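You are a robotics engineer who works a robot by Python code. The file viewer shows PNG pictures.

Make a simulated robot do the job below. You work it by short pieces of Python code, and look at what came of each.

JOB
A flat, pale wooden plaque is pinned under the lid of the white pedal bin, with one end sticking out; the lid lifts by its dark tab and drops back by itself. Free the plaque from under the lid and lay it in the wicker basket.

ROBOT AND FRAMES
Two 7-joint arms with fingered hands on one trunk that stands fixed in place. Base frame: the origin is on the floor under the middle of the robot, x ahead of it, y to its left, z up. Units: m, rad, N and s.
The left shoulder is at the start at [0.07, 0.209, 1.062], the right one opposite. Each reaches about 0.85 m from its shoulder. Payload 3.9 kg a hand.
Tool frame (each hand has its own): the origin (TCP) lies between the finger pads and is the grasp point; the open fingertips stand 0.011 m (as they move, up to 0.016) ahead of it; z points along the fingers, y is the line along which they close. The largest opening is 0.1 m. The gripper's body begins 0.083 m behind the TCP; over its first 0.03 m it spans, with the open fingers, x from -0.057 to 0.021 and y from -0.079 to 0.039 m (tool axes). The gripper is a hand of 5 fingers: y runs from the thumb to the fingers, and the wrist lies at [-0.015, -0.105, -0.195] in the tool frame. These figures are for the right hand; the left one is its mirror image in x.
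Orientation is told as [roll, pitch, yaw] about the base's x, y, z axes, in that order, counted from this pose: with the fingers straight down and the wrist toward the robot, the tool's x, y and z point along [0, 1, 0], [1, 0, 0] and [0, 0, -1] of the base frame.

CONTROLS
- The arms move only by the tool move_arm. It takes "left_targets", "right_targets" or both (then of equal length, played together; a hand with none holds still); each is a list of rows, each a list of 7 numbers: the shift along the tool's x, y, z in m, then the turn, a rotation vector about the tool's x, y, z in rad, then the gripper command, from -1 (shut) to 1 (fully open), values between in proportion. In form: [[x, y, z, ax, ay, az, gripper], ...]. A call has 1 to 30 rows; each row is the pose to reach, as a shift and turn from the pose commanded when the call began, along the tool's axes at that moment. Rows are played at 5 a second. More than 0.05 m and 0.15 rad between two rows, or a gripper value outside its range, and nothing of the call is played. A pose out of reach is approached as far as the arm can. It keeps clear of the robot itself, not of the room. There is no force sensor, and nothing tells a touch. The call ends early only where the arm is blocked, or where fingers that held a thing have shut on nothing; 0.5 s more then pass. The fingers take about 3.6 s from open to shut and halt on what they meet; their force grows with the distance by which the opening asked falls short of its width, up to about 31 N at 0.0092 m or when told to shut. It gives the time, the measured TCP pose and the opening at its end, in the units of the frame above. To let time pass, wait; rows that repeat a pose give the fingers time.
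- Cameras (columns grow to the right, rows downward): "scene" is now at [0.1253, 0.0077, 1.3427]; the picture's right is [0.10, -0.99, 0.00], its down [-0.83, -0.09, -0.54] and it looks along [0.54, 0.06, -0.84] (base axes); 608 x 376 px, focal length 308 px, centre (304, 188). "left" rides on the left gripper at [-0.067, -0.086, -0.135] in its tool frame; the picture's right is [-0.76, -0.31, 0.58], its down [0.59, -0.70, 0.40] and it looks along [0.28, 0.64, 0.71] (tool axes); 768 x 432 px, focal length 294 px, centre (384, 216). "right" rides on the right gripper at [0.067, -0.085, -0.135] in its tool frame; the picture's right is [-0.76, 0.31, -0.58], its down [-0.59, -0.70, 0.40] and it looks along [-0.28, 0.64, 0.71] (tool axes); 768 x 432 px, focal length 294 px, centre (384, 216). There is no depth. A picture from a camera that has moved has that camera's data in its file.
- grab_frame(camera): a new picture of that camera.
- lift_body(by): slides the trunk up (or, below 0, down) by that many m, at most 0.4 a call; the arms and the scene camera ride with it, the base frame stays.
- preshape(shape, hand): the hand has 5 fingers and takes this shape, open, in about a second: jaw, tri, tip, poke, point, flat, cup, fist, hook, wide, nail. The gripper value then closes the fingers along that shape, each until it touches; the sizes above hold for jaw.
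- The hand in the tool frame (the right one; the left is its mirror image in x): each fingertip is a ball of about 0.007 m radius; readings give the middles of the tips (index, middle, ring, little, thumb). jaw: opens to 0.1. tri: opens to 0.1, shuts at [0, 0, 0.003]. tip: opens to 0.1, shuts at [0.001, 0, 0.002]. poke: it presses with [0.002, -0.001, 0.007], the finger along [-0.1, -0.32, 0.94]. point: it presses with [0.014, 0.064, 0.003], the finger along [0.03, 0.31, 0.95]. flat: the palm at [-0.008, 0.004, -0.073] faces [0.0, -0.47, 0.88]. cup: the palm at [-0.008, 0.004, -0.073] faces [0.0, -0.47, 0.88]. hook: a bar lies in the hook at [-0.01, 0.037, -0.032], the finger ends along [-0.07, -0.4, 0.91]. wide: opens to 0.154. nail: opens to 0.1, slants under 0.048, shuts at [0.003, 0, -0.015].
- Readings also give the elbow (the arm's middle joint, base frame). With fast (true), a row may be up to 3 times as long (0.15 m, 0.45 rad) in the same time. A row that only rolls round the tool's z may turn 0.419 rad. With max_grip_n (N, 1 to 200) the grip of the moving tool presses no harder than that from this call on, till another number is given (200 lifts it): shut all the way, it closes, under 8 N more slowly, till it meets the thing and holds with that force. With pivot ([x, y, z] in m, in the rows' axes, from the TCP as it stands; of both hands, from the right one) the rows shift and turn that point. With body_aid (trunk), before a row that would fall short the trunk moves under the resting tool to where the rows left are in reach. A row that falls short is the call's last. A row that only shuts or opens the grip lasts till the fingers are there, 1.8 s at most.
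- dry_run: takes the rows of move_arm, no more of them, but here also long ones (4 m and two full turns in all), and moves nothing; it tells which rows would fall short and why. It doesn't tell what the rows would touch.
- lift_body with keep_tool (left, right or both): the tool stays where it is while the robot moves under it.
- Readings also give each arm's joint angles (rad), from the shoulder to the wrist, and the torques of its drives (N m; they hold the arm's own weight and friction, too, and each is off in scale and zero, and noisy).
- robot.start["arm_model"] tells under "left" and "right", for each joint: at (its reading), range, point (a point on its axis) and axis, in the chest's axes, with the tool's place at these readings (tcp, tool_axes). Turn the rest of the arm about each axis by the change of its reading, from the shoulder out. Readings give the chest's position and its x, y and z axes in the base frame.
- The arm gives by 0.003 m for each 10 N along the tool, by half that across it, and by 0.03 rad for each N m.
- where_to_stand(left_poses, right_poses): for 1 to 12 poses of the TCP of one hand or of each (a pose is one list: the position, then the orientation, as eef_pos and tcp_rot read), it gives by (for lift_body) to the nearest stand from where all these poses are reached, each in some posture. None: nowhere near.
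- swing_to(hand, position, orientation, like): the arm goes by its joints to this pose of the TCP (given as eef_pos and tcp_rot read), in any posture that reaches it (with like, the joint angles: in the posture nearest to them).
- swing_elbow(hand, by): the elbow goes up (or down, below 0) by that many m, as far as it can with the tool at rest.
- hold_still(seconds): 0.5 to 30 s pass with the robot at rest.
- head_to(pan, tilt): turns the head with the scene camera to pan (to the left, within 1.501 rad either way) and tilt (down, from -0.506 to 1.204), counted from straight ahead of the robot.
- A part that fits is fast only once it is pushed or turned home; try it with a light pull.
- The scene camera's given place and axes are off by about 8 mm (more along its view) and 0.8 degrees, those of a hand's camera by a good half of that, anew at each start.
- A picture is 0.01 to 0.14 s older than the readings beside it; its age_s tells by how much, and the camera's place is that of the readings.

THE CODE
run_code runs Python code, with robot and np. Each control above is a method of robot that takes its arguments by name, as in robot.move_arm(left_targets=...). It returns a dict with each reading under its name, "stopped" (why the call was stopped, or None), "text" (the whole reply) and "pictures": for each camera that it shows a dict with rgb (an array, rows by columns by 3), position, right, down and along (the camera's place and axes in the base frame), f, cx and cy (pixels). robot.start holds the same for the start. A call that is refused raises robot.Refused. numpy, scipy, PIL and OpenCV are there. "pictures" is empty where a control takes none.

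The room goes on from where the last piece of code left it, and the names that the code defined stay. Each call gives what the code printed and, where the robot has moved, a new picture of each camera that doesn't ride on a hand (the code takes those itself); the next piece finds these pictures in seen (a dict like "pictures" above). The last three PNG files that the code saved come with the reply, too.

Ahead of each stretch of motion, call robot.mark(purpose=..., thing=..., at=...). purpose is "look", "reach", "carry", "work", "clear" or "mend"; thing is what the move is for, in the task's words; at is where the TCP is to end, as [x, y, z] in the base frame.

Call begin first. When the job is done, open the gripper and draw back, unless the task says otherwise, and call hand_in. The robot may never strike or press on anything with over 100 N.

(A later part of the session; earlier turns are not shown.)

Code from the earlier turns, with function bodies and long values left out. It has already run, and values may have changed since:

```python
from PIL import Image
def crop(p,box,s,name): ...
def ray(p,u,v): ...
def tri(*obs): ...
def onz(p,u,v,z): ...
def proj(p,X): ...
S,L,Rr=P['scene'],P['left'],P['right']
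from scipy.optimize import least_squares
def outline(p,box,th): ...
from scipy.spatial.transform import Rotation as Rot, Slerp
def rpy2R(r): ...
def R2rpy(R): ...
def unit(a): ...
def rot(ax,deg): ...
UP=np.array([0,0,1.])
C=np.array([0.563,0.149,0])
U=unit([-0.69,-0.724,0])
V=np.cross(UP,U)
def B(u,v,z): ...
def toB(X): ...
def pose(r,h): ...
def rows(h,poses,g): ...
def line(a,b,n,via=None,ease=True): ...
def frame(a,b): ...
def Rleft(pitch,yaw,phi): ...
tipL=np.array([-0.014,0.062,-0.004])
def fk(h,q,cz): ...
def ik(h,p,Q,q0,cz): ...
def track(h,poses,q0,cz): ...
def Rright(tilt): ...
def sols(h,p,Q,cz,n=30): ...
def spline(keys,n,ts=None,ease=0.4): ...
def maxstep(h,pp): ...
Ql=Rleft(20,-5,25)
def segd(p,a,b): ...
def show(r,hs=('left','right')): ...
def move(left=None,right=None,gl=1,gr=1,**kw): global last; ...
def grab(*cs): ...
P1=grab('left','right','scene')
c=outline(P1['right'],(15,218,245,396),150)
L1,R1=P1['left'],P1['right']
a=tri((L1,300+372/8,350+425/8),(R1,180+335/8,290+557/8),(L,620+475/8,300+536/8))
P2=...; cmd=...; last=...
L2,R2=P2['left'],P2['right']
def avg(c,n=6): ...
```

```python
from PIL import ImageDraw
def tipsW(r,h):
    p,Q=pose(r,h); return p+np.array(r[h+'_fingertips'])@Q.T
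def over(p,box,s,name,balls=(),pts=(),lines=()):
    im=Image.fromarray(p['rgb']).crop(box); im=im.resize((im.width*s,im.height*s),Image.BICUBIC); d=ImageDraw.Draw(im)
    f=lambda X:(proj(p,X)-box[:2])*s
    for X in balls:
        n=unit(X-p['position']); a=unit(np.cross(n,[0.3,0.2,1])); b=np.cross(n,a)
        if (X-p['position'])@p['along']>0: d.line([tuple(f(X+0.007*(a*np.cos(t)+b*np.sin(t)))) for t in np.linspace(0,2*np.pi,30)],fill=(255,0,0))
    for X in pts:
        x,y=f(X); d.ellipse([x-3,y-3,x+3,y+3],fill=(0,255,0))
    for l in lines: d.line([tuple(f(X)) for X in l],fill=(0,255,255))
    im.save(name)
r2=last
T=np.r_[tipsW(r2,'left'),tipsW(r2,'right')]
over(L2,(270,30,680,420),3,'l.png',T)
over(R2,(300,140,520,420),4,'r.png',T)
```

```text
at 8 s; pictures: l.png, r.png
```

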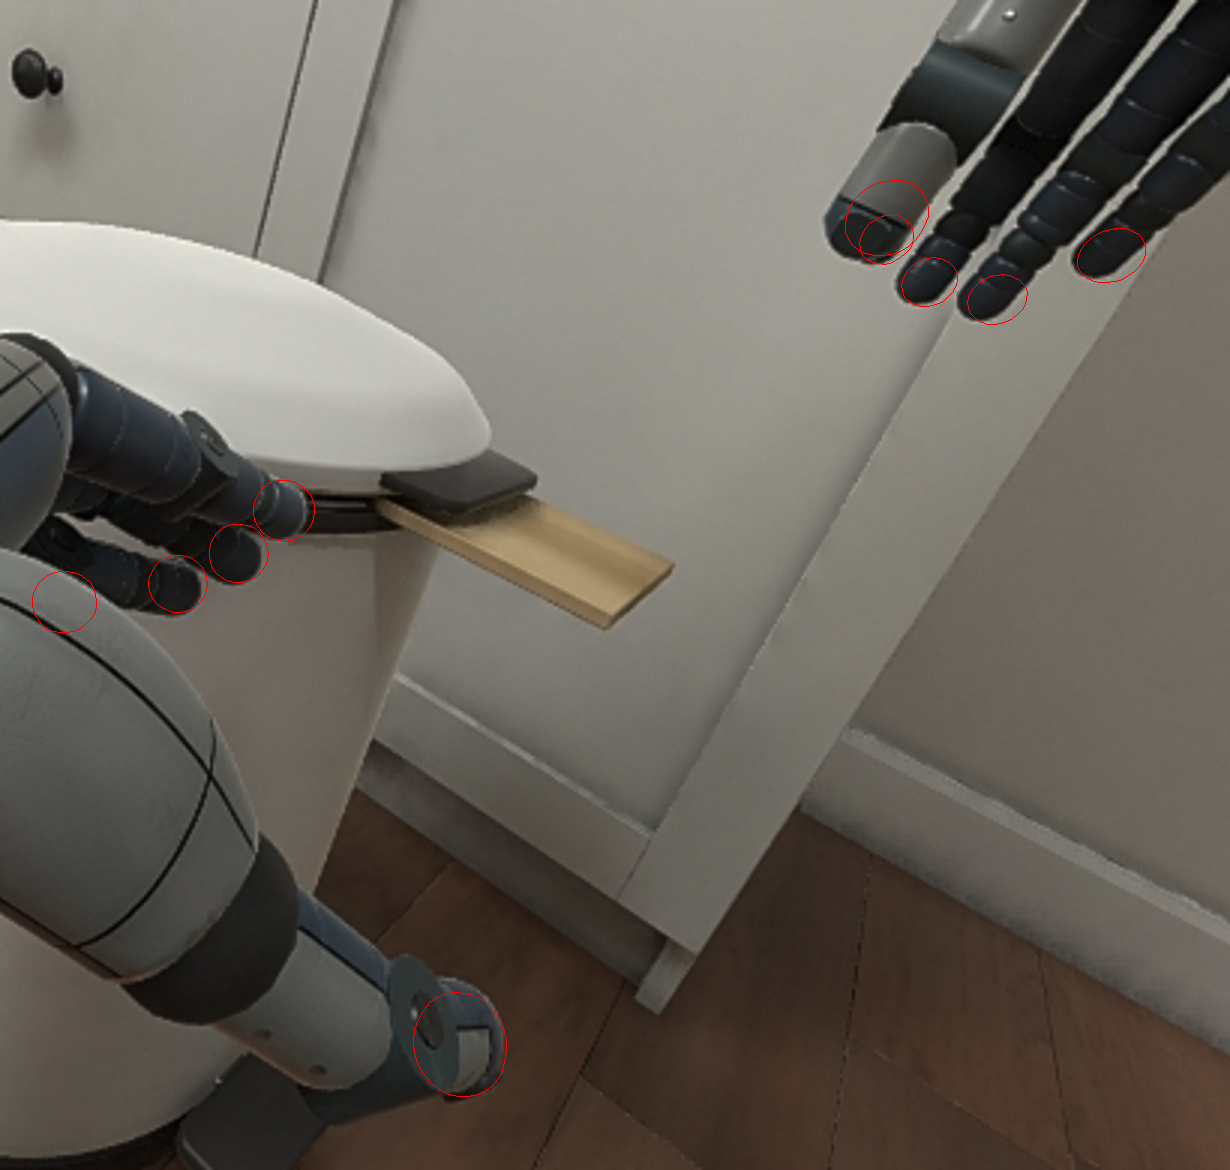

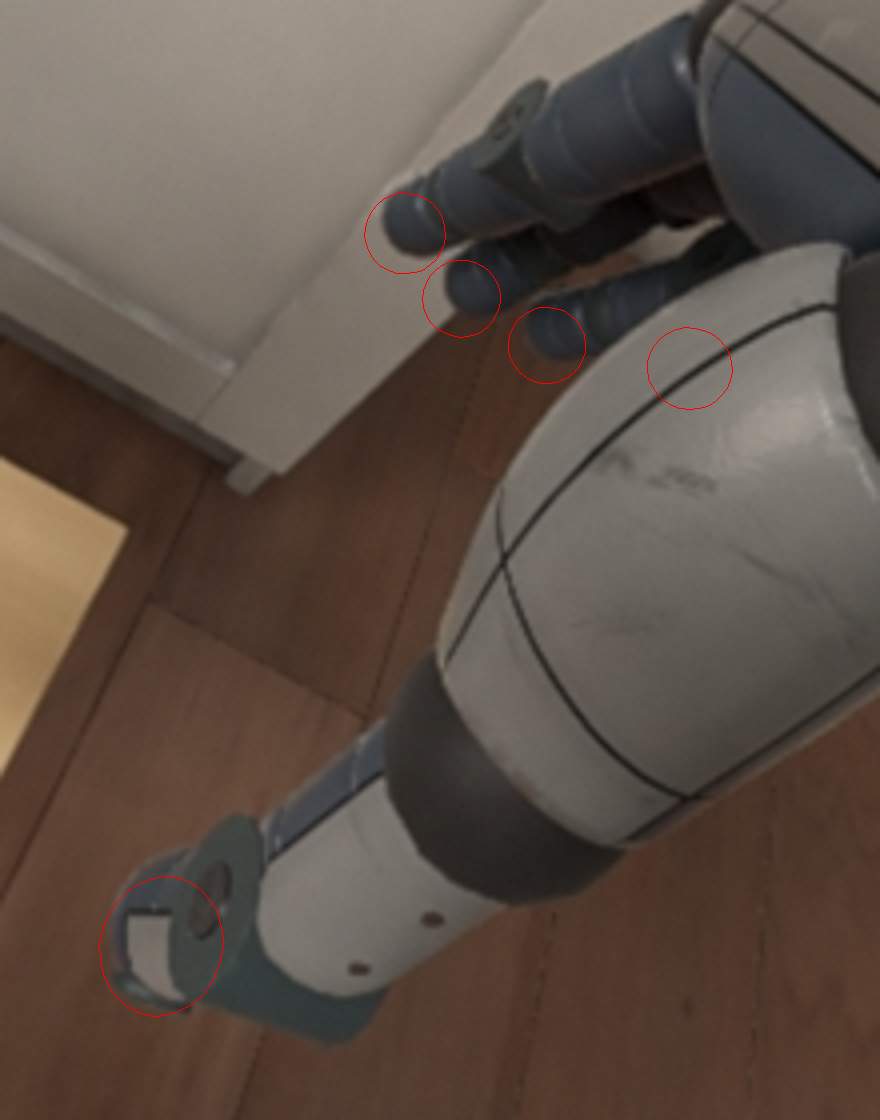

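```python
def adj(p,e):
    M=np.array([p['right'],p['down'],p['along']]).T; q=dict(p)
    q['position']=p['position']+M@e[:3]; M2=M@Rot.from_rotvec(e[3:]).as_matrix()
    q['right'],q['down'],q['along']=M2.T; return q
l2=lambda x,y:(L2,'l',380+x/10,165+y/10); r2_=lambda x,y:(R2,'r',180+x/7,210+y/7)
l3=lambda x,y:(L2,'l',270+x/3,30+y/3); r3=lambda x,y:(R2,'r',300+x/4,140+y/4)
l1=lambda x,y:(L1,'l',300+x/8,350+y/8); r1_=lambda x,y:(R1,'r',180+x/8,290+y/8)
OB={'A':[l2(1150,527),r2_(1066,436),l1(835,398),r1_(788,348),(L,'l',717.75,333.25),(S,'s',322.8,269.1)],
 'B':[l2(942,706),r2_(797,957),r1_(592,700),(L,'l',725,377.5),(S,'s',306.25,283.6)],
 'tabB0':[l2(172,232),r2_(85,626),l1(240,348),r1_(192,533),(L,'l',620+333/8,300+537/8)],
 'foot':[l3(698,953),r3(283,475),(Rr,'r',168,334),(L,'l',731,265)],
 'foot0':[l3(659,1014),r3(243,497),(R1,'r',325,298)],
 'panel':[l3(652,835),r3(238,372)],
 'top':[(S,'s',340+458/5,897/5),(Rr,'r',130+208/3,800/3)]}
KN=[(T[0],l3(285,511)),(T[1],l3(239,555)),(T[2],l3(179,586)),(T[4],l3(462,1038)),(T[6],l3(923,283)),(T[7],l3(983,297)),(T[8],l3(1100,256)),
    (T[5],r3(414,223)),(T[6],r3(475,285)),(T[7],r3(555,330)),(T[9],r3(177,925))]
names=list(OB); X0=np.array([tri(*[(p,u,v) for p,c,u,v in OB[n]])[0] for n in names])
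def resid(x):
    E=dict(l=x[:6],r=x[6:12],s=x[12:18]); X=x[18:].reshape(-1,3); o=[]
    for n,Xi in zip(names,X):
        for p,c,u,v in OB[n]: o+=list((proj(adj(p,E[c]),Xi)-[u,v])/0.9)
    for Xi,(p,c,u,v) in KN: o+=list((proj(adj(p,E[c]),Xi)-[u,v])/1.5)
    o+=list(x[:18]/np.array([.003]*3+[.005]*3+[.003]*3+[.005]*3+[.006]*3+[.01]*3))
    return np.array(o)
s=least_squares(resid,np.r_[np.zeros(18),X0.ravel()],loss='soft_l1')
E=dict(left=s.x[:6],right=s.x[6:12],scene=s.x[12:18]); print(E); print(s.fun.round(1))
XX=dict(zip(names,s.x[18:].reshape(-1,3)))
for n in names: print(n,XX[n],toB(XX[n]))
La,Ra=adj(L2,E['left']),adj(R2,E['right'])
def onplane(p,u,v,n,d0):
    o,d=ray(p,u,v); return o+d*(d0-(o-C)@n)/(d@n)
vB=toB(XX['B'])[1]
for nm,(x,y) in dict(Btop=(942,706),Bbot=(922,752),rootTop=(175,308),rootBot=(158,352),midTop=(500,478),midBot=(485,527)).items(): print(nm,toB(onplane(La,380+x/10,165+y/10,V,vB)))
for nm,(x,y) in dict(e1=(330,725),e2=(560,840),far=(692,230)).items(): print(nm,toB(onz(Ra,180+x/7,210+y/7,XX['B'][2])))
zt=XX['tabB0'][2]
for nm,(x,y) in dict(t0=(85,626),t1=(300,684),t2=(345,680),t3=(385,650),t4=(685,230),t5=(680,195),t6=(550,92)).items(): print(nm,toB(onz(Ra,180+x/7,210+y/7,zt)))
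for nm,(x,y,v) in dict(t0=(172,232,-.039),t0b=(165,268,-.039),t1=(385,322,-.035),t1b=(375,360,-.035),t3=(470,325,-.028),t3b=(455,358,-.028),t4=(692,240,.03),t4b=(680,278,.03)).items(): print(nm,toB(onplane(La,380+x/10,165+y/10,V,v)))
```

```text
{'left': array([ 0.0015,  0.0005, -0.0019,  0.0035, -0.0028,  0.0046]), 'right': array([-0.0023,  0.002 , -0.0009, -0.0014, -0.0009, -0.0019]), 'scene': array([-0.0008,  0.001 , -0.    , -0.0014, -0.003 ,  0.0027])}
[ 0.5 -0.1 -0.9  0.2  0.6  0.4  0.2 -0.2 -0.4 -0.3 -0.2  0.2  0.9  0.2
 -1.4  0.2  0.  -0.7  0.3 -0.3  0.1 -0.3  0.5  0.1 -0.1  0.6  0.3 -0.1
 -0.3 -0.8 -0.8  0.1  0.6 -0.5 -0.6  0.3  1.2  1.2 -0.7  0.9 -0.5 -0.1
  0.2 -0.2  0.5  0.5  0.8  0.2 -1.1 -0.2  0.1  0.1 -0.  -0.  -1.   0.3
 -0.7 -0.  -0.6 -0.2 -1.8 -0.3 -0.2 -0.1  1.4  0.6  0.4 -0.1  0.8 -0.3
 -0.1  0.2  0.7  0.5  0.9 -0.7  0.5  0.2 -0.6  0.7 -0.6  0.9 -0.8  0.7
 -0.3 -0.3 -0.2 -0.4 -0.1  0.2 -0.  -0.1 -0.3  0.3]
A [ 0.4514 -0.0158  0.3517] [0.1963 0.0329 0.3517]
B [0.4009 0.033  0.3511] [ 0.1958 -0.0373  0.3511]
tabB0 [0.4535 0.0931 0.359 ] [ 0.116  -0.0407  0.359 ]
foot [ 0.5362 -0.2227  0.0749] [0.2876 0.237  0.0749]
foot0 [ 0.5518 -0.2399 -0.0031] [ 0.2893  0.2602 -0.0031]
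panel [ 0.5804 -0.1905  0.1229] [0.2337 0.2468 0.1229]
top [ 0.5184 -0.2214  0.8035] [0.2989 0.2233 0.8035]
Btop [ 0.1952 -0.0373  0.3509]
Bbot [ 0.1954 -0.0373  0.3464]
rootTop [ 0.1167 -0.0373  0.3511]
rootBot [ 0.1165 -0.0373  0.3463]
midTop [ 0.1524 -0.0373  0.3509]
midBot [ 0.1528 -0.0373  0.346 ]
e1 [ 0.1404 -0.0368  0.3511]
e2 [ 0.1676 -0.0369  0.3511]
far [0.1415 0.0336 0.3511]
t0 [ 0.1158 -0.0403  0.359 ]
t1 [ 0.1364 -0.0363  0.359 ]
t2 [ 0.1399 -0.034   0.359 ]
t3 [ 0.1415 -0.0297  0.359 ]
t4 [0.1417 0.0293 0.359 ]
t5 [0.1387 0.0331 0.359 ]
t6 [0.1183 0.0368 0.359 ]
t0 [ 0.1147 -0.039   0.3583]
t0b [ 0.1152 -0.039   0.3548]
t1 [ 0.1361 -0.035   0.3583]
t1b [ 0.1365 -0.035   0.3546]
t3 [ 0.1413 -0.028   0.3593]
t3b [ 0.1411 -0.028   0.3557]
t4 [0.1408 0.03   0.3593]
t4b [0.1412 0.03   0.3549]
at 8 s; pictures: none, as the robot has not moved
```

```python
robot.mark(purpose='reach',thing='dark tab of the lid',at=list(map(float,B(0.126,-0.052,0.343)-Ql@tipL)))
r=robot.preshape(shape='point',hand='left'); show(r); last=r
print(toB(tipsW(r,'left')))
P3=grab('left','right','scene')
over(adj(P3['left'],E['left']),(150,100,520,400),3,'l.png',tipsW(r,'left'))
crop(P3['scene'],(150,190,330,370),5,'r.png')
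print(toB(P3['left']['position']),toB(P3['right']['position']))
```

```text
stopped None t 9.7 chest [0.0012, -0.0001, 0.7615]
left [0.3419, 0.123, 0.3455] [ 0.1714 -0.1421  0.3455] [-1.063, -0.267, 0.262] open 0.0 
  q [2.316, 2.513, -0.168, 2.025, 0.079, -0.326, -1.733] elb [-0.084, 0.3741, 0.5802] 
  tq [-1.28, -2.67, 2.58, 7.69, 0.1, -0.94, 0.08] 
  tips [[-0.0143, 0.0652, -0.005], [0.0108, -0.018, -0.0399], [0.0238, -0.0203, -0.0412], [0.0335, -0.0172, -0.0477], [-0.0183, 0.0323, -0.0251]]
right [0.4164, -0.0051, 0.4617] [0.2127 0.0002 0.4617] [0.174, 0.002, -0.76] open 0.1 
  q [2.36, -0.192, 0.731, 2.133, 1.178, 1.141, -0.517] elb [0.284, -0.133, 0.944] 
  tq [11.23, 4.72, 2.6, -4.1, -0.15, 0.48, 0.09] 
  tips [[0.0065, 0.0556, -0.0005], [-0.0108, 0.0568, 0.0042], [-0.0286, 0.0573, 0.0002], [-0.0435, 0.0529, -0.0208], [-0.0002, -0.0588, 0.0027]]
[[ 0.1224 -0.1092  0.3771]
 [ 0.1675 -0.1868  0.3504]
 [ 0.1631 -0.1928  0.3394]
 [ 0.154  -0.1994  0.3351]
 [ 0.1443 -0.1409  0.3812]]
[ 0.2276 -0.2727  0.4418] [ 0.1693 -0.0857  0.6067]
at 10 s; pictures: scene, l.png, r.png
```

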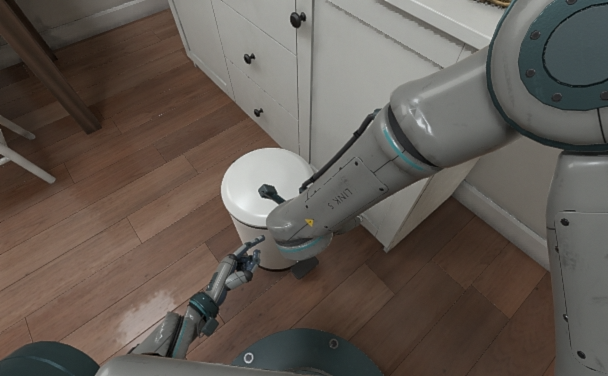

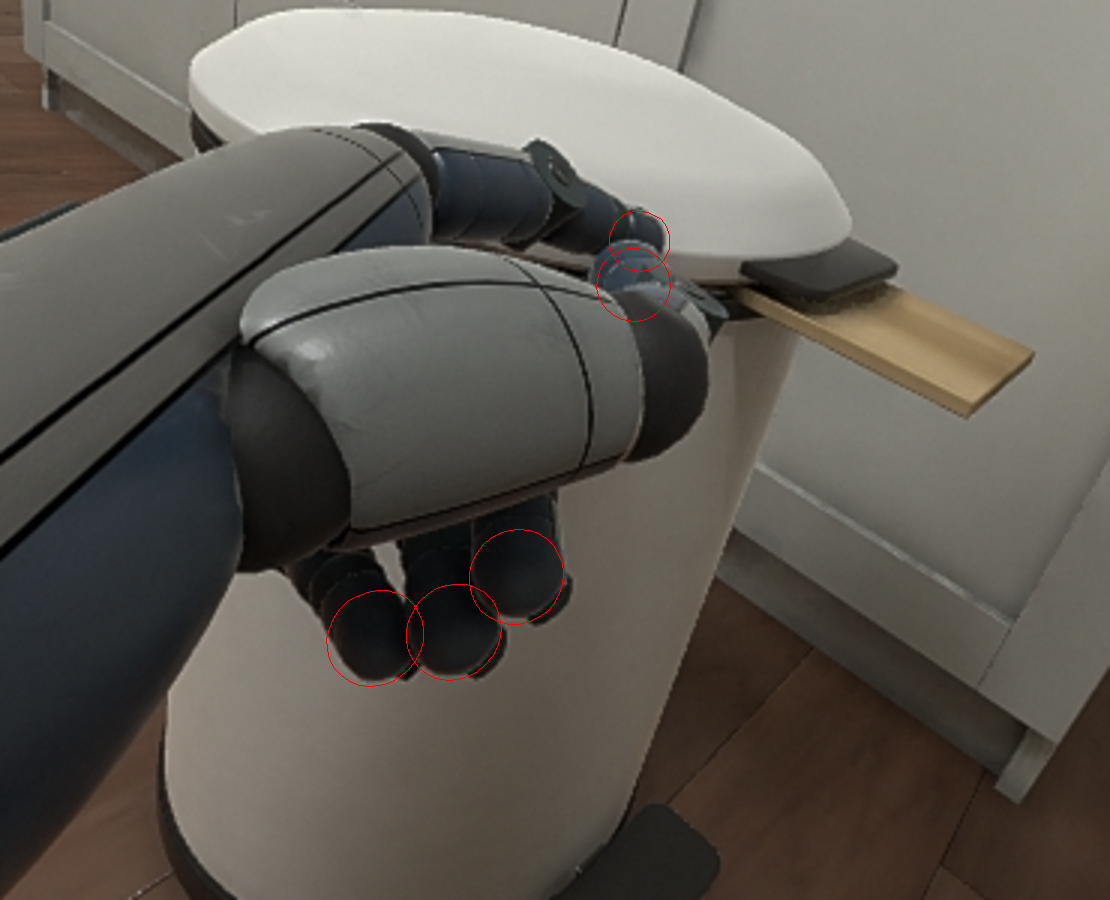

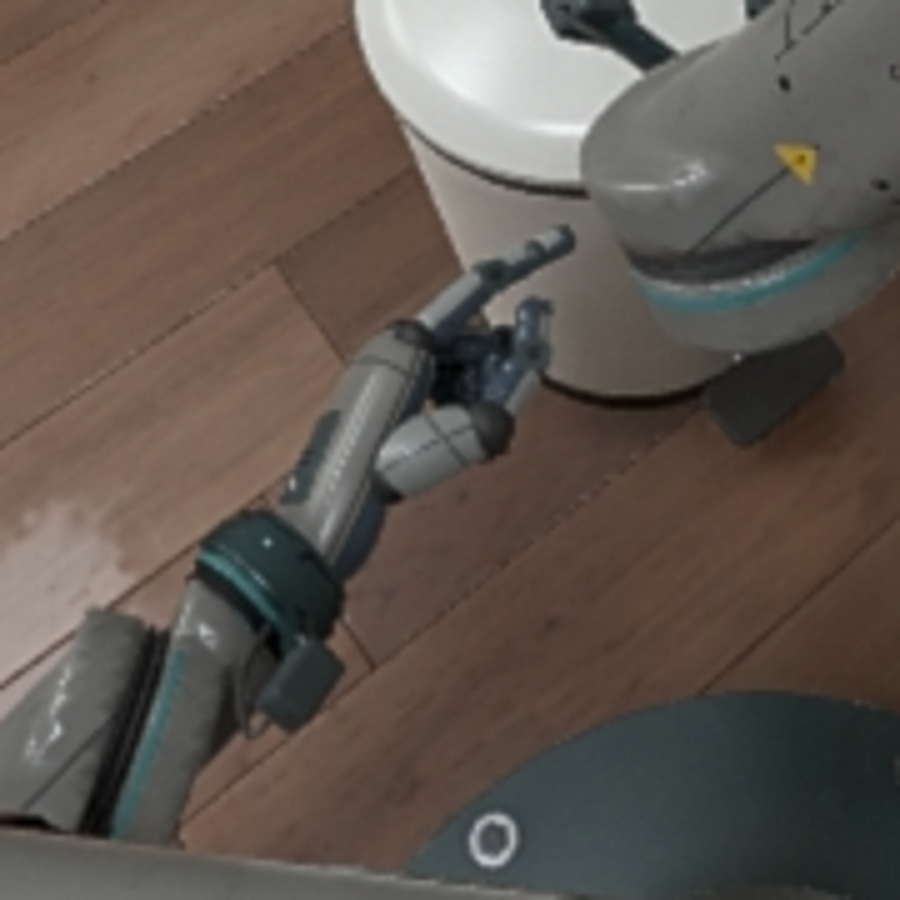

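```python
cmd['right']=(B(0.2114,0,0.462),rpy2R([0.175,0.002,-0.762]))
cmd['left']=(B(0.1713,-0.1424,0.3458),rpy2R([-1.063,-0.267,0.2627]))
Ql=cmd['left'][1]; tipL=np.array([-0.0142,0.0645,-0.0045])
Qr=Rright(8)
gr=(B(0.162,-0.002,0.3495),Qr); gl=(B(0.126,-0.062,0.345)-Ql@tipL,Ql)
pr=line(cmd['right'],gr,9,via=B(0.168,-0.002,0.41)); pl=line(cmd['left'],gl,9)
g=np.linspace(0.97,0.72,9)
d=robot.dry_run(left_targets=rows('left',pl,1),right_targets=rows('right',pr,g)); print(d['text'])
if d['text'].startswith('every'):
    robot.mark(purpose='reach',thing='wooden plaque',at=list(map(float,gr[0])))
    r=move(left=pl,right=pr,gr=g)
    P4=grab('left','right'); r4=r
    T=np.r_[tipsW(r,'left'),tipsW(r,'right')]; print(toB(T))
    over(adj(P4['left'],E['left']),(320,100,520,260),6,'l.png',T[[0,5,6,7,9]])
    over(adj(P4['right'],E['right']),(200,130,520,432),4,'r.png',T[[0,5,6,7,9]])
```

```text
every row is in reach
left fingertips at the last pose, as now bent (base frame): [[0.433, 0.1, 0.345], [0.344, 0.121, 0.319], [0.344, 0.128, 0.307], [0.345, 0.139, 0.302], [0.394, 0.106, 0.348]]
right fingertips at the last pose, as now bent (base frame): [[0.493, 0.0, 0.35], [0.483, -0.013, 0.343], [0.471, -0.026, 0.345], [0.456, -0.036, 0.364], [0.408, 0.074, 0.346]]
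stopped None t 11.9 chest [0.0001, 0.0004, 0.7625]
left [0.3738, 0.0861, 0.3131] [ 0.1761 -0.0936  0.3131] [-1.063, -0.267, 0.262] open 0.0929 
  q [2.552, 2.538, -0.367, 1.866, 0.333, -0.298, -2.011] elb [-0.0411, 0.3646, 0.5452] 
  tq [0.78, -2.63, 2.39, 7.55, 0.02, -0.96, 0.05] 
  tips [[-0.0143, 0.0631, -0.0039], [0.009, -0.0187, -0.045], [0.0227, -0.0224, -0.0505], [0.0341, -0.0195, -0.0545], [-0.0179, 0.0298, -0.0249]]
right [0.4465, 0.0333, 0.3503] [ 0.1641 -0.0045  0.3503] [0.142, 0.004, -0.764] open 0.0855 
  q [1.826, -0.213, 0.688, 1.731, 0.869, 1.36, -0.651] elb [0.3421, -0.129, 0.8099] 
  tq [13.08, 1.36, 4.34, -3.14, -0.22, 0.34, 0.11] 
  tips [[0.006, 0.049, 0.002], [-0.0108, 0.0498, 0.0042], [-0.0269, 0.0512, 0.0007], [-0.0432, 0.0478, -0.018], [-0.0004, -0.0523, 0.0027]]
[[ 0.1292 -0.0608  0.3436]
 [ 0.1719 -0.1422  0.3217]
 [ 0.1669 -0.1526  0.3117]
 [ 0.158  -0.1577  0.3048]
 [ 0.151  -0.0936  0.3477]
 [ 0.158   0.0445  0.349 ]
 [ 0.1744  0.0452  0.3444]
 [ 0.1908  0.0466  0.3456]
 [ 0.2096  0.0432  0.3618]
 [ 0.164  -0.0568  0.3478]]
at 12 s; pictures: scene, l.png, r.png
```

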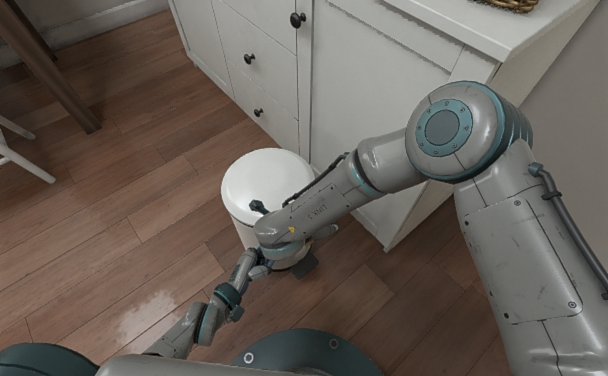

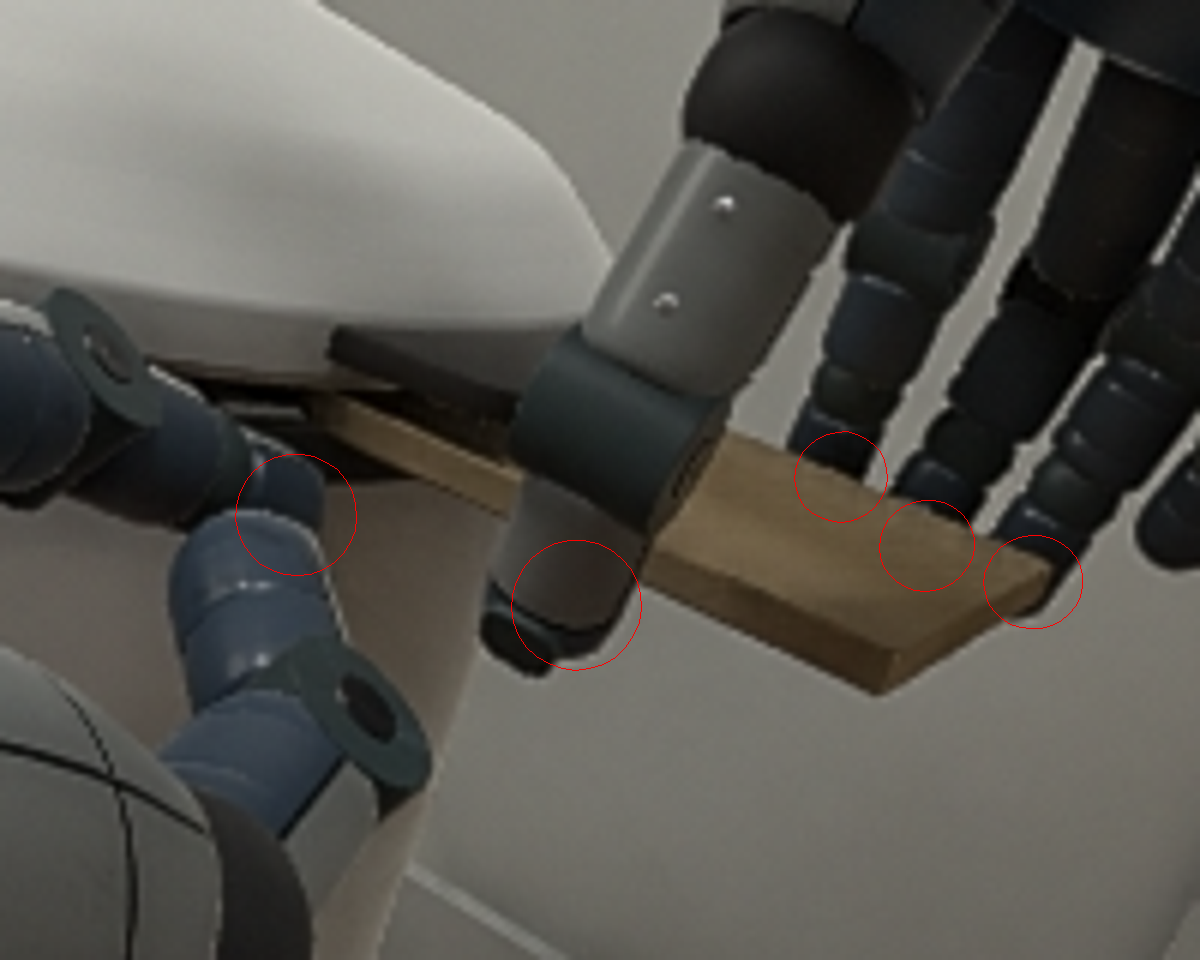

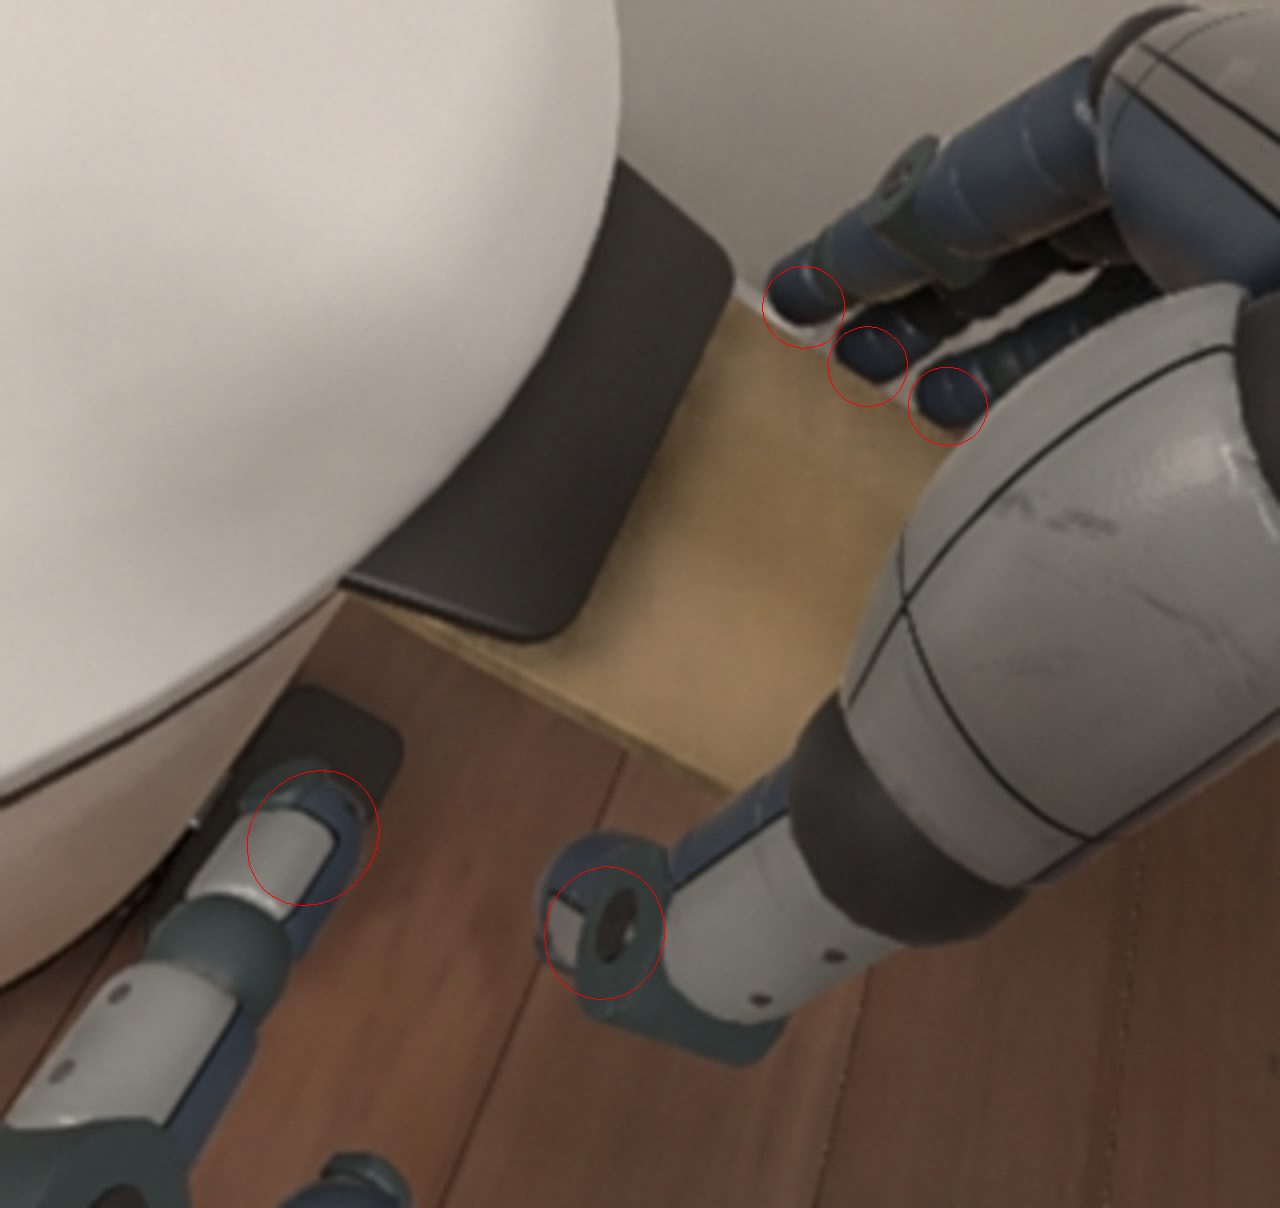

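```python
La,Ra=adj(P4['left'],E['left']),adj(P4['right'],E['right'])
lp=lambda x,y:(La,320+x/6,100+y/6); rp=lambda x,y:(Ra,200+x/4,130+y/4)
print('tabB0',toB(tri(lp(338,327),rp(345,573))[0]),tri(lp(338,327),rp(345,573))[1])
for n,(x,y) in dict(near1=(560,685),near2=(735,792),far1=(735,298),far2=(950,442)).items(): print(n,toB(onz(*rp(x,y),0.351)))
for n,(x,y) in dict(t0=(345,573),t1=(520,635),t3=(585,600),t4=(735,280)).items(): print(n,toB(onz(*rp(x,y),0.359)))
for n,(x,y) in dict(t0=(338,583),t1=(510,642)).items(): print(n,'low',toB(onz(*rp(x,y),0.355)))
for n,(x,y) in dict(Bt=(897,650),Bb=(880,696),rt=(340,393),rb=(325,430)).items(): print(n,toB(onplane(*lp(x,y),V,-0.037)))
print('A',toB(onplane(*lp(1052,565),V,0.033)))
print('ltip',toB(tri(lp(280,497),rp(313,825))[0]),tri(lp(280,497),rp(313,825))[1])
print('ring',toB(tri(lp(1022,582),rp(950,397))[0]),tri(lp(1022,582),rp(950,397))[1])
print('thumb',toB(tri(lp(562,590),rp(606,905))[0]),tri(lp(562,590),rp(606,905))[1])
crop(P4['right'],(190,290,320,420),8,'r.png')
Image.fromarray(P4['left']['rgb']).save('l.png')
```

```text
tabB0 [ 0.1156 -0.0399  0.3605] [0.0009, 0.0009]
near1 [ 0.1461 -0.0348  0.351 ]
near2 [ 0.1728 -0.0359  0.351 ]
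far1 [0.146  0.0359 0.351 ]
far2 [0.1902 0.0348 0.351 ]
t0 [ 0.1164 -0.0387  0.359 ]
t1 [ 0.1374 -0.035   0.359 ]
t3 [ 0.1428 -0.0271  0.359 ]
t4 [0.143  0.0318 0.359 ]
t0 low [ 0.1164 -0.0385  0.355 ]
t1 low [ 0.1374 -0.0347  0.355 ]
Bt [ 0.1933 -0.037   0.3526]
Bb [ 0.1936 -0.037   0.347 ]
rt [ 0.1157 -0.037   0.3516]
rb [ 0.1151 -0.037   0.3463]
A [0.1941 0.033  0.3522]
ltip [ 0.1275 -0.0607  0.3451] [0.001, 0.001]
ring [0.1899 0.0482 0.3453] [0.0011, 0.0011]
thumb [ 0.1619 -0.0548  0.3484] [0.0009, 0.0009]
at 12 s; pictures: r.png, l.png
```

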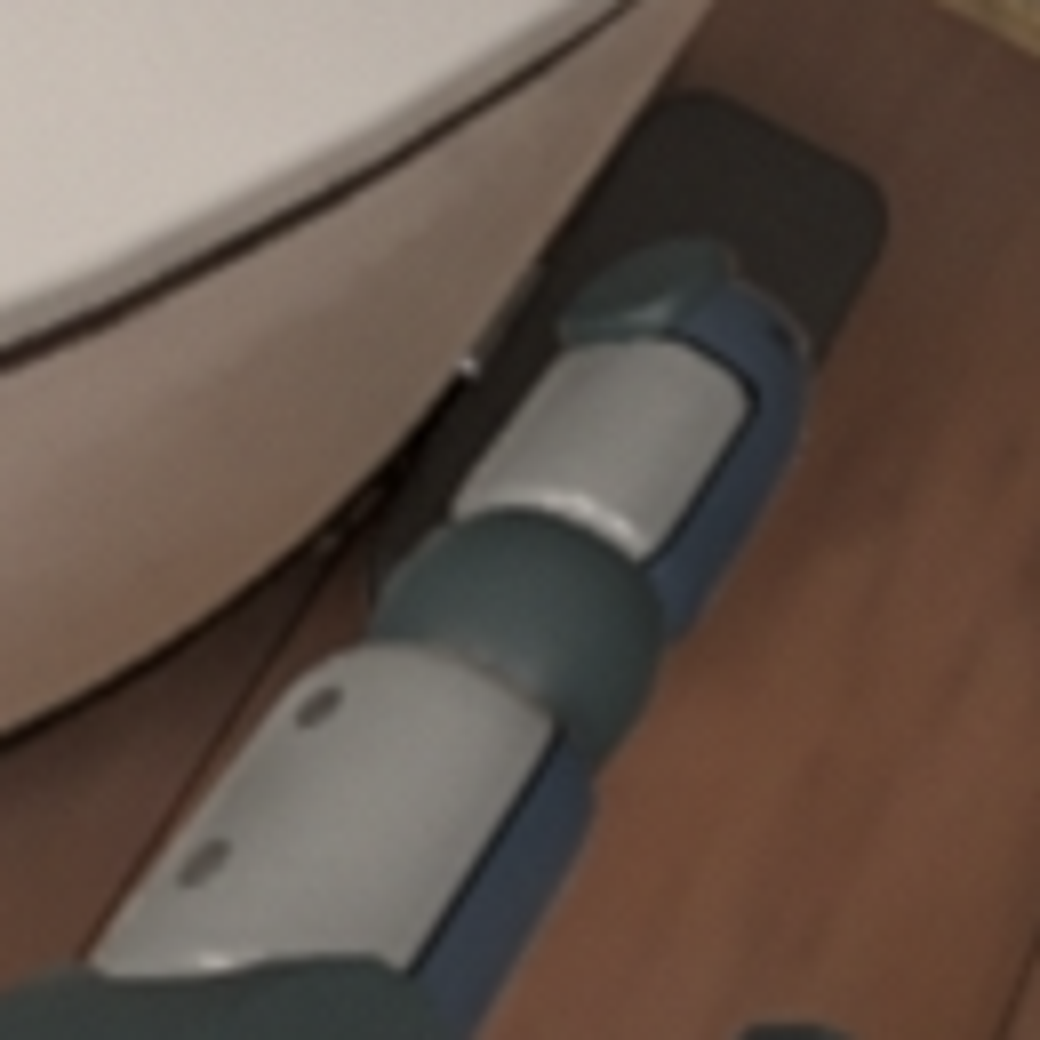

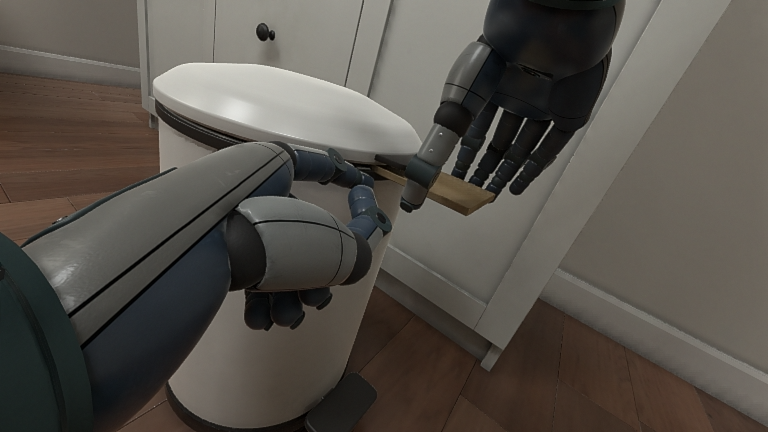

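```python
def sh(h,du,dv,dz): return (cmd[h][0]+du*U+dv*V+dz*UP,cmd[h][1])
g1=sh('right',-0.001,0.004,-0.0025)
robot.mark(purpose='reach',thing='wooden plaque',at=list(map(float,g1[0])))
r=move(right=[g1,g1],gr=[0.66,-1],max_grip_n=20)
P5=grab('left','right'); r5=r
T=np.r_[tipsW(r,'left'),tipsW(r,'right')]; print(toB(T))
over(adj(P5['left'],E['left']),(320,100,520,260),6,'l.png')
over(adj(P5['right'],E['right']),(200,130,520,432),4,'r.png')
```

```text
stopped None t 14.1 chest [0.0002, 0.0004, 0.7625]
right [0.4514, 0.0326, 0.3464] [ 0.1613 -0.0005  0.3464] [0.141, -0.002, -0.761] open 0.0546 
  q [1.819, -0.216, 0.677, 1.717, 0.864, 1.356, -0.653] elb [0.3458, -0.1263, 0.8089] 
  tq [13.84, 1.42, 4.31, -3.24, -0.13, 0.4, 0.13] 
  tips [[0.0061, 0.0352, 0.0038], [-0.0112, 0.0312, 0.0033], [-0.0272, 0.0317, -0.0001], [-0.0435, 0.0312, -0.0115], [0.0006, -0.0329, 0.0019]]
[[ 0.1292 -0.061   0.3436]
 [ 0.1719 -0.1423  0.3217]
 [ 0.1669 -0.1527  0.3117]
 [ 0.158  -0.1579  0.3048]
 [ 0.151  -0.0937  0.3477]
 [ 0.1547  0.0347  0.3436]
 [ 0.1719  0.0307  0.3416]
 [ 0.1882  0.0312  0.3427]
 [ 0.2059  0.0307  0.3517]
 [ 0.1604 -0.0334  0.3445]]
at 14 s; pictures: scene, l.png, r.png
```

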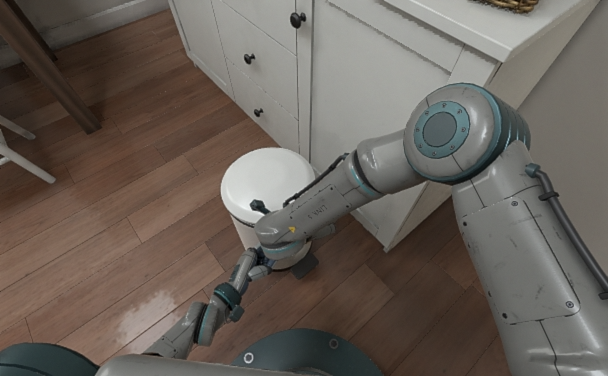

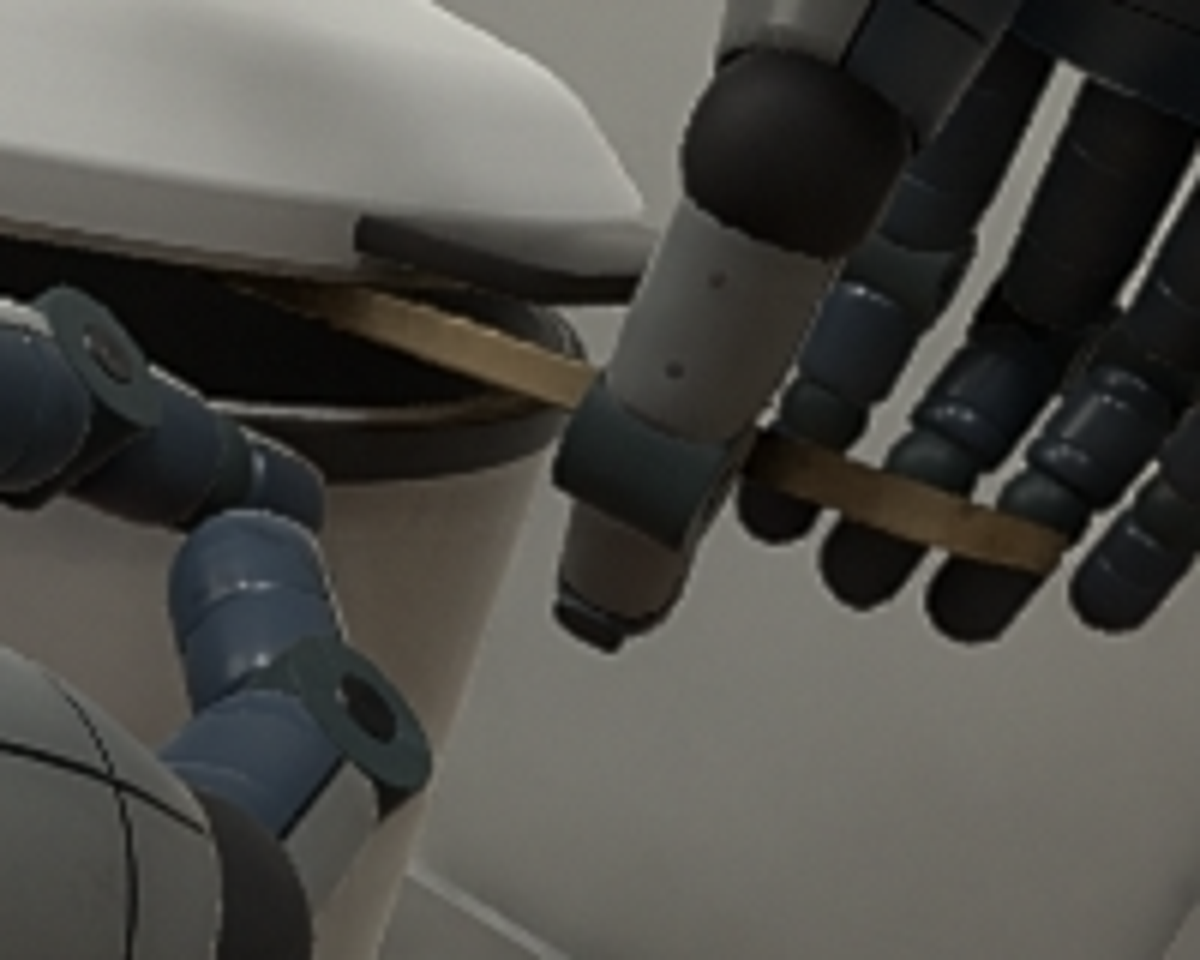

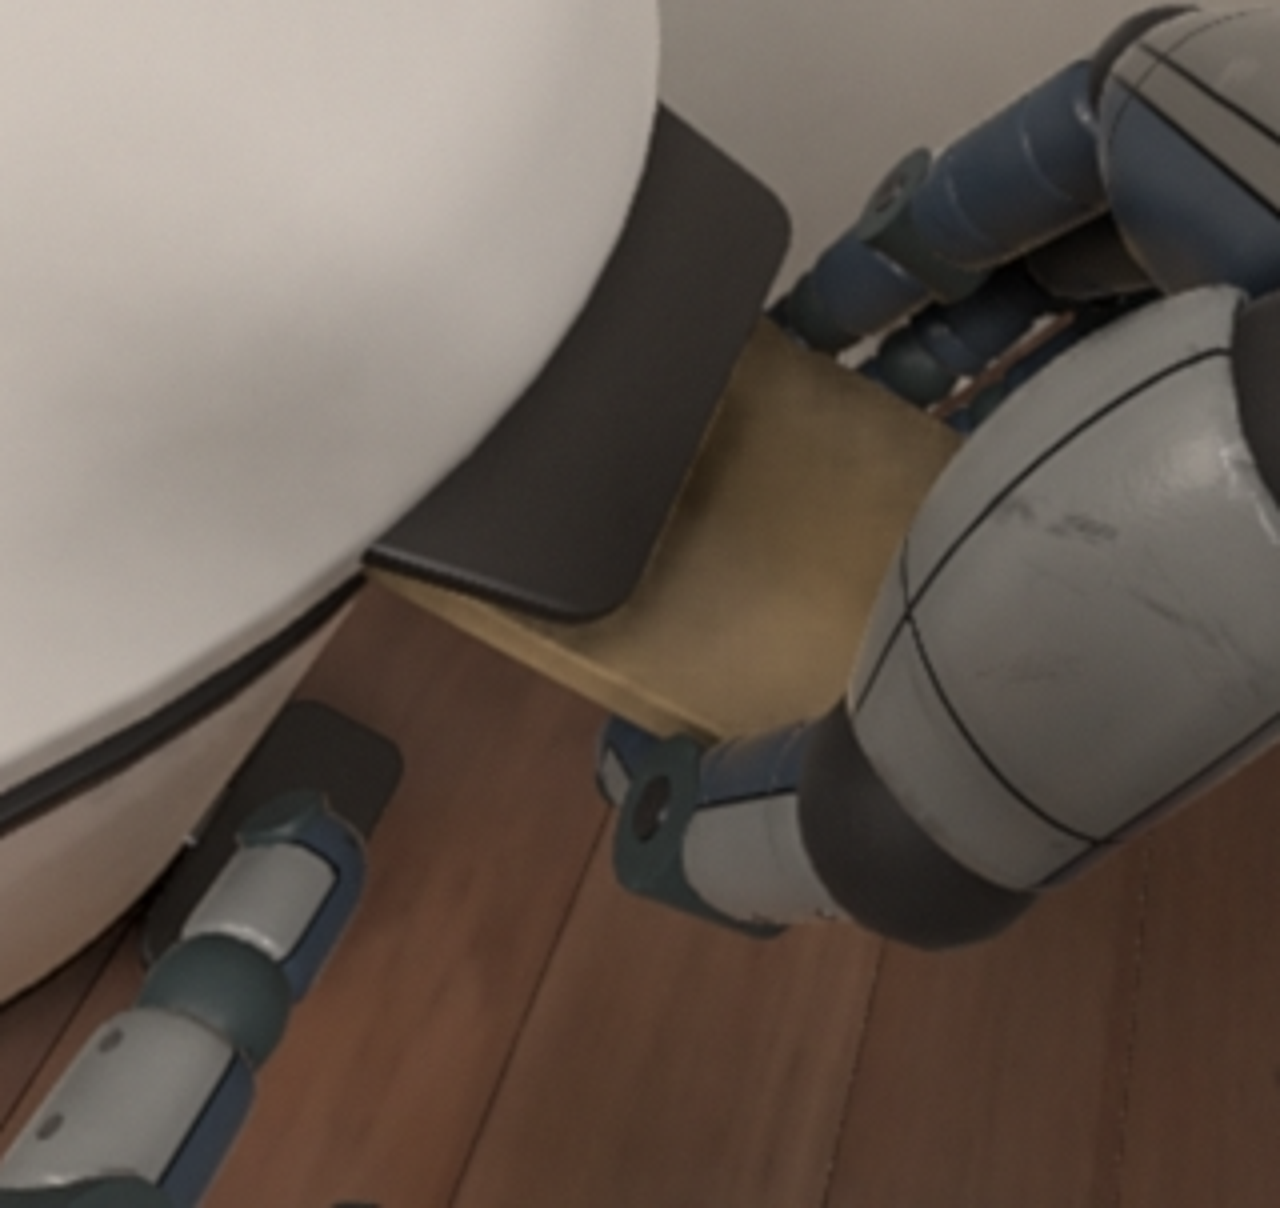

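```python
La,Ra=adj(P5['left'],E['left']),adj(P5['right'],E['right'])
print('tabB0',toB(tri(lp(362,217),rp(368,548))[0]),tri(lp(362,217),rp(368,548))[1])
print('tabB0 low',toB(tri(lp(355,252),rp(361,561))[0]))
def edge3(a1,a2,b1,b2,us):
    def pl(a,b):
        o,d1=ray(*a);_,d2=ray(*b);n=unit(np.cross(d1,d2));return n,n@o
    n1,c1=pl(a1,a2);n2,c2=pl(b1,b2)
    return np.array([np.linalg.solve(np.array([n1,n2,U]),[c1,c2,u+C@U]) for u in us])
print('near top edge',toB(edge3(lp(390,295),lp(590,370),rp(545,640),rp(715,728),[0.117,0.13,0.16])))
print('near bot edge',toB(edge3(lp(370,340),lp(570,410),rp(420,612),rp(650,735),[0.117,0.13,0.16])))
print('near top edge long',toB(edge3(lp(390,295),lp(1060,532),rp(545,640),rp(715,728),[0.117,0.13,0.16,0.195])))
print('tab side top',toB(edge3(lp(362,217),lp(520,268),rp(368,548),rp(560,603),[0.117,0.125,0.135])))
print('tab side low',toB(edge3(lp(355,252),lp(520,300),rp(361,561),rp(560,620),[0.117,0.125,0.135])))
for z in (0.35,0.355,0.36): print('far',toB(onz(*rp(770,318),z)),toB(onz(*rp(960,435),z)))
print(toB(La['position']))
im=np.clip(P5['left']['rgb'].astype(float)/255,0,1)**0.55*255
crop(dict(rgb=im.astype(np.uint8)),(140,40,540,240),3,'l.png')
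```

```text
tabB0 [ 0.1138 -0.0391  0.3739] [0.0007, 0.0007]
tabB0 low [ 0.114  -0.0388  0.3696]
near top edge [[ 0.117  -0.0349  0.3652]
 [ 0.13   -0.0347  0.3659]
 [ 0.16   -0.0343  0.3673]]
near bot edge [[ 0.117  -0.036   0.3592]
 [ 0.13   -0.0362  0.3604]
 [ 0.16   -0.0368  0.363 ]]
near top edge long [[ 0.117  -0.0348  0.3652]
 [ 0.13   -0.0348  0.3661]
 [ 0.16   -0.0346  0.368 ]
 [ 0.195  -0.0344  0.3703]]
tab side top [[ 0.117  -0.038   0.3738]
 [ 0.125  -0.0361  0.3741]
 [ 0.135  -0.0337  0.3745]]
tab side low [[ 0.117  -0.0378  0.3696]
 [ 0.125  -0.0361  0.3702]
 [ 0.135  -0.0341  0.3709]]
far [0.1499 0.0392 0.35  ] [0.1886 0.0402 0.35  ]
far [0.1486 0.0346 0.355 ] [0.1859 0.0356 0.355 ]
far [0.1473 0.03   0.36  ] [0.1832 0.031  0.36  ]
[ 0.2312 -0.2259  0.4106]
at 14 s; pictures: l.png
```

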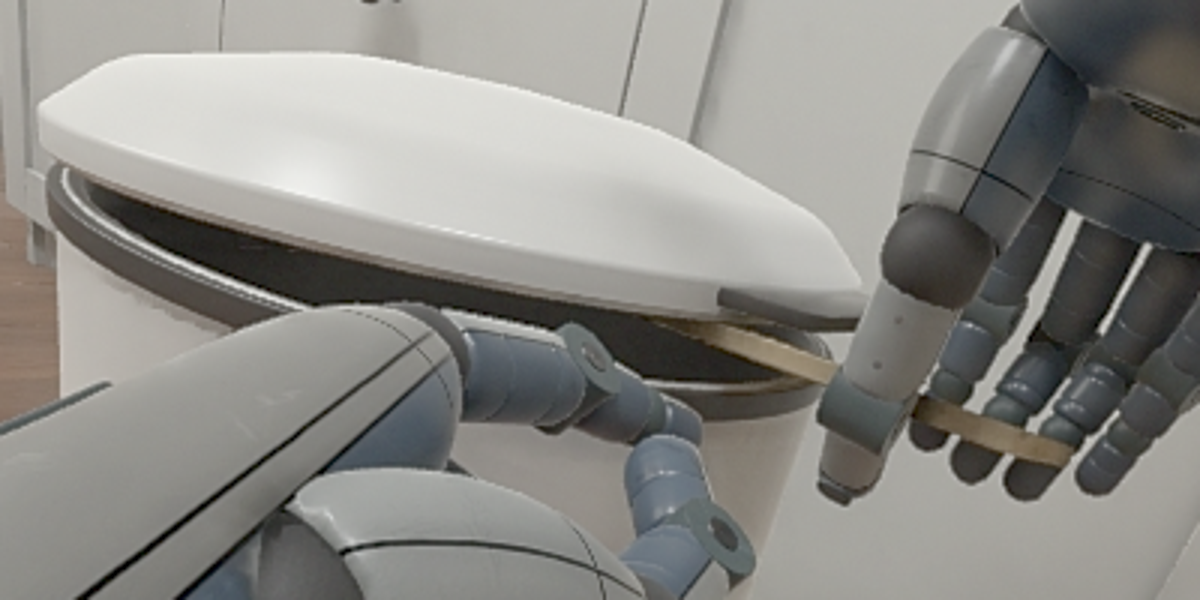

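```python
pr=[sh('right',0,v,z) for v,z in [(0.003,0.0005),(0.006,0.001),(0.008,0.001),(0.009,0.001),(0.009,0.001)]]
pl=[sh('left',u,v,z) for u,v,z in [(0,0.003,0.005),(-0.0005,0.008,0.011),(-0.001,0.015,0.014),(-0.001,0.021,0.015),(-0.001,0.0255,0.016)]]
d=robot.dry_run(left_targets=rows('left',pl+[sh('left',-0.006,0.0255,0.058)],1),right_targets=rows('right',pr+pr[-1:],-1)); print(d['text'])
if d['text'].startswith('every'):
    robot.mark(purpose='reach',thing='dark tab of the lid',at=list(map(float,pl[-1][0])))
    r=move(left=pl,right=pr,gr=-1)
    P6=grab('left','right'); r6=r
    T=np.r_[tipsW(r,'left'),tipsW(r,'right')]; print(toB(T))
    over(adj(P6['left'],E['left']),(320,100,520,260),6,'l.png')
    over(adj(P6['right'],E['right']),(200,130,520,432),4,'r.png')
```

```text
every row is in reach
left fingertips at the last pose, as now bent (base frame): [[0.452, 0.085, 0.401], [0.364, 0.11, 0.38], [0.361, 0.121, 0.369], [0.363, 0.131, 0.363], [0.414, 0.092, 0.406]]
right fingertips at the last pose, as now bent (base frame): [[0.489, 0.006, 0.344], [0.475, -0.004, 0.343], [0.464, -0.016, 0.344], [0.451, -0.028, 0.353], [0.436, 0.049, 0.346]]
stopped None t 15.6 chest [0.0002, 0.0004, 0.7623]
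left [0.3934, 0.0689, 0.3302] [ 0.175  -0.0675  0.3302] [-1.063, -0.267, 0.262] open 0.0929 
  q [2.609, 2.562, -0.391, 1.901, 0.391, -0.199, -2.121] elb [-0.0314, 0.3571, 0.5349] 
  tq [1.16, -2.04, 2.85, 8.57, -0.05, -1.0, 0.14] 
  tips [[-0.0143, 0.0631, -0.0039], [0.009, -0.0187, -0.045], [0.0227, -0.0224, -0.0505], [0.0341, -0.0195, -0.0545], [-0.0179, 0.0298, -0.0249]]
right [0.4599, 0.0259, 0.3474] [0.1602 0.0103 0.3474] [0.141, 0.0, -0.761] open 0.0526 
  q [1.822, -0.197, 0.67, 1.714, 0.864, 1.34, -0.665] elb [0.3453, -0.134, 0.8091] 
  tq [14.14, 1.91, 4.61, -3.58, -0.21, 0.47, 0.15] 
  tips [[0.0061, 0.0352, 0.0038], [-0.0112, 0.0312, 0.0033], [-0.0272, 0.0317, -0.0001], [-0.0432, 0.0301, -0.013], [0.0017, -0.0337, 0.0027]]
[[ 0.1281 -0.0348  0.3607]
 [ 0.1708 -0.1161  0.3388]
 [ 0.1658 -0.1265  0.3288]
 [ 0.1569 -0.1317  0.3219]
 [ 0.1499 -0.0675  0.3648]
 [ 0.1537  0.0455  0.3445]
 [ 0.1709  0.0415  0.3426]
 [ 0.1872  0.042   0.3437]
 [ 0.2048  0.0404  0.3542]
 [ 0.1582 -0.0234  0.345 ]]
at 16 s; pictures: scene, l.png, r.png
```

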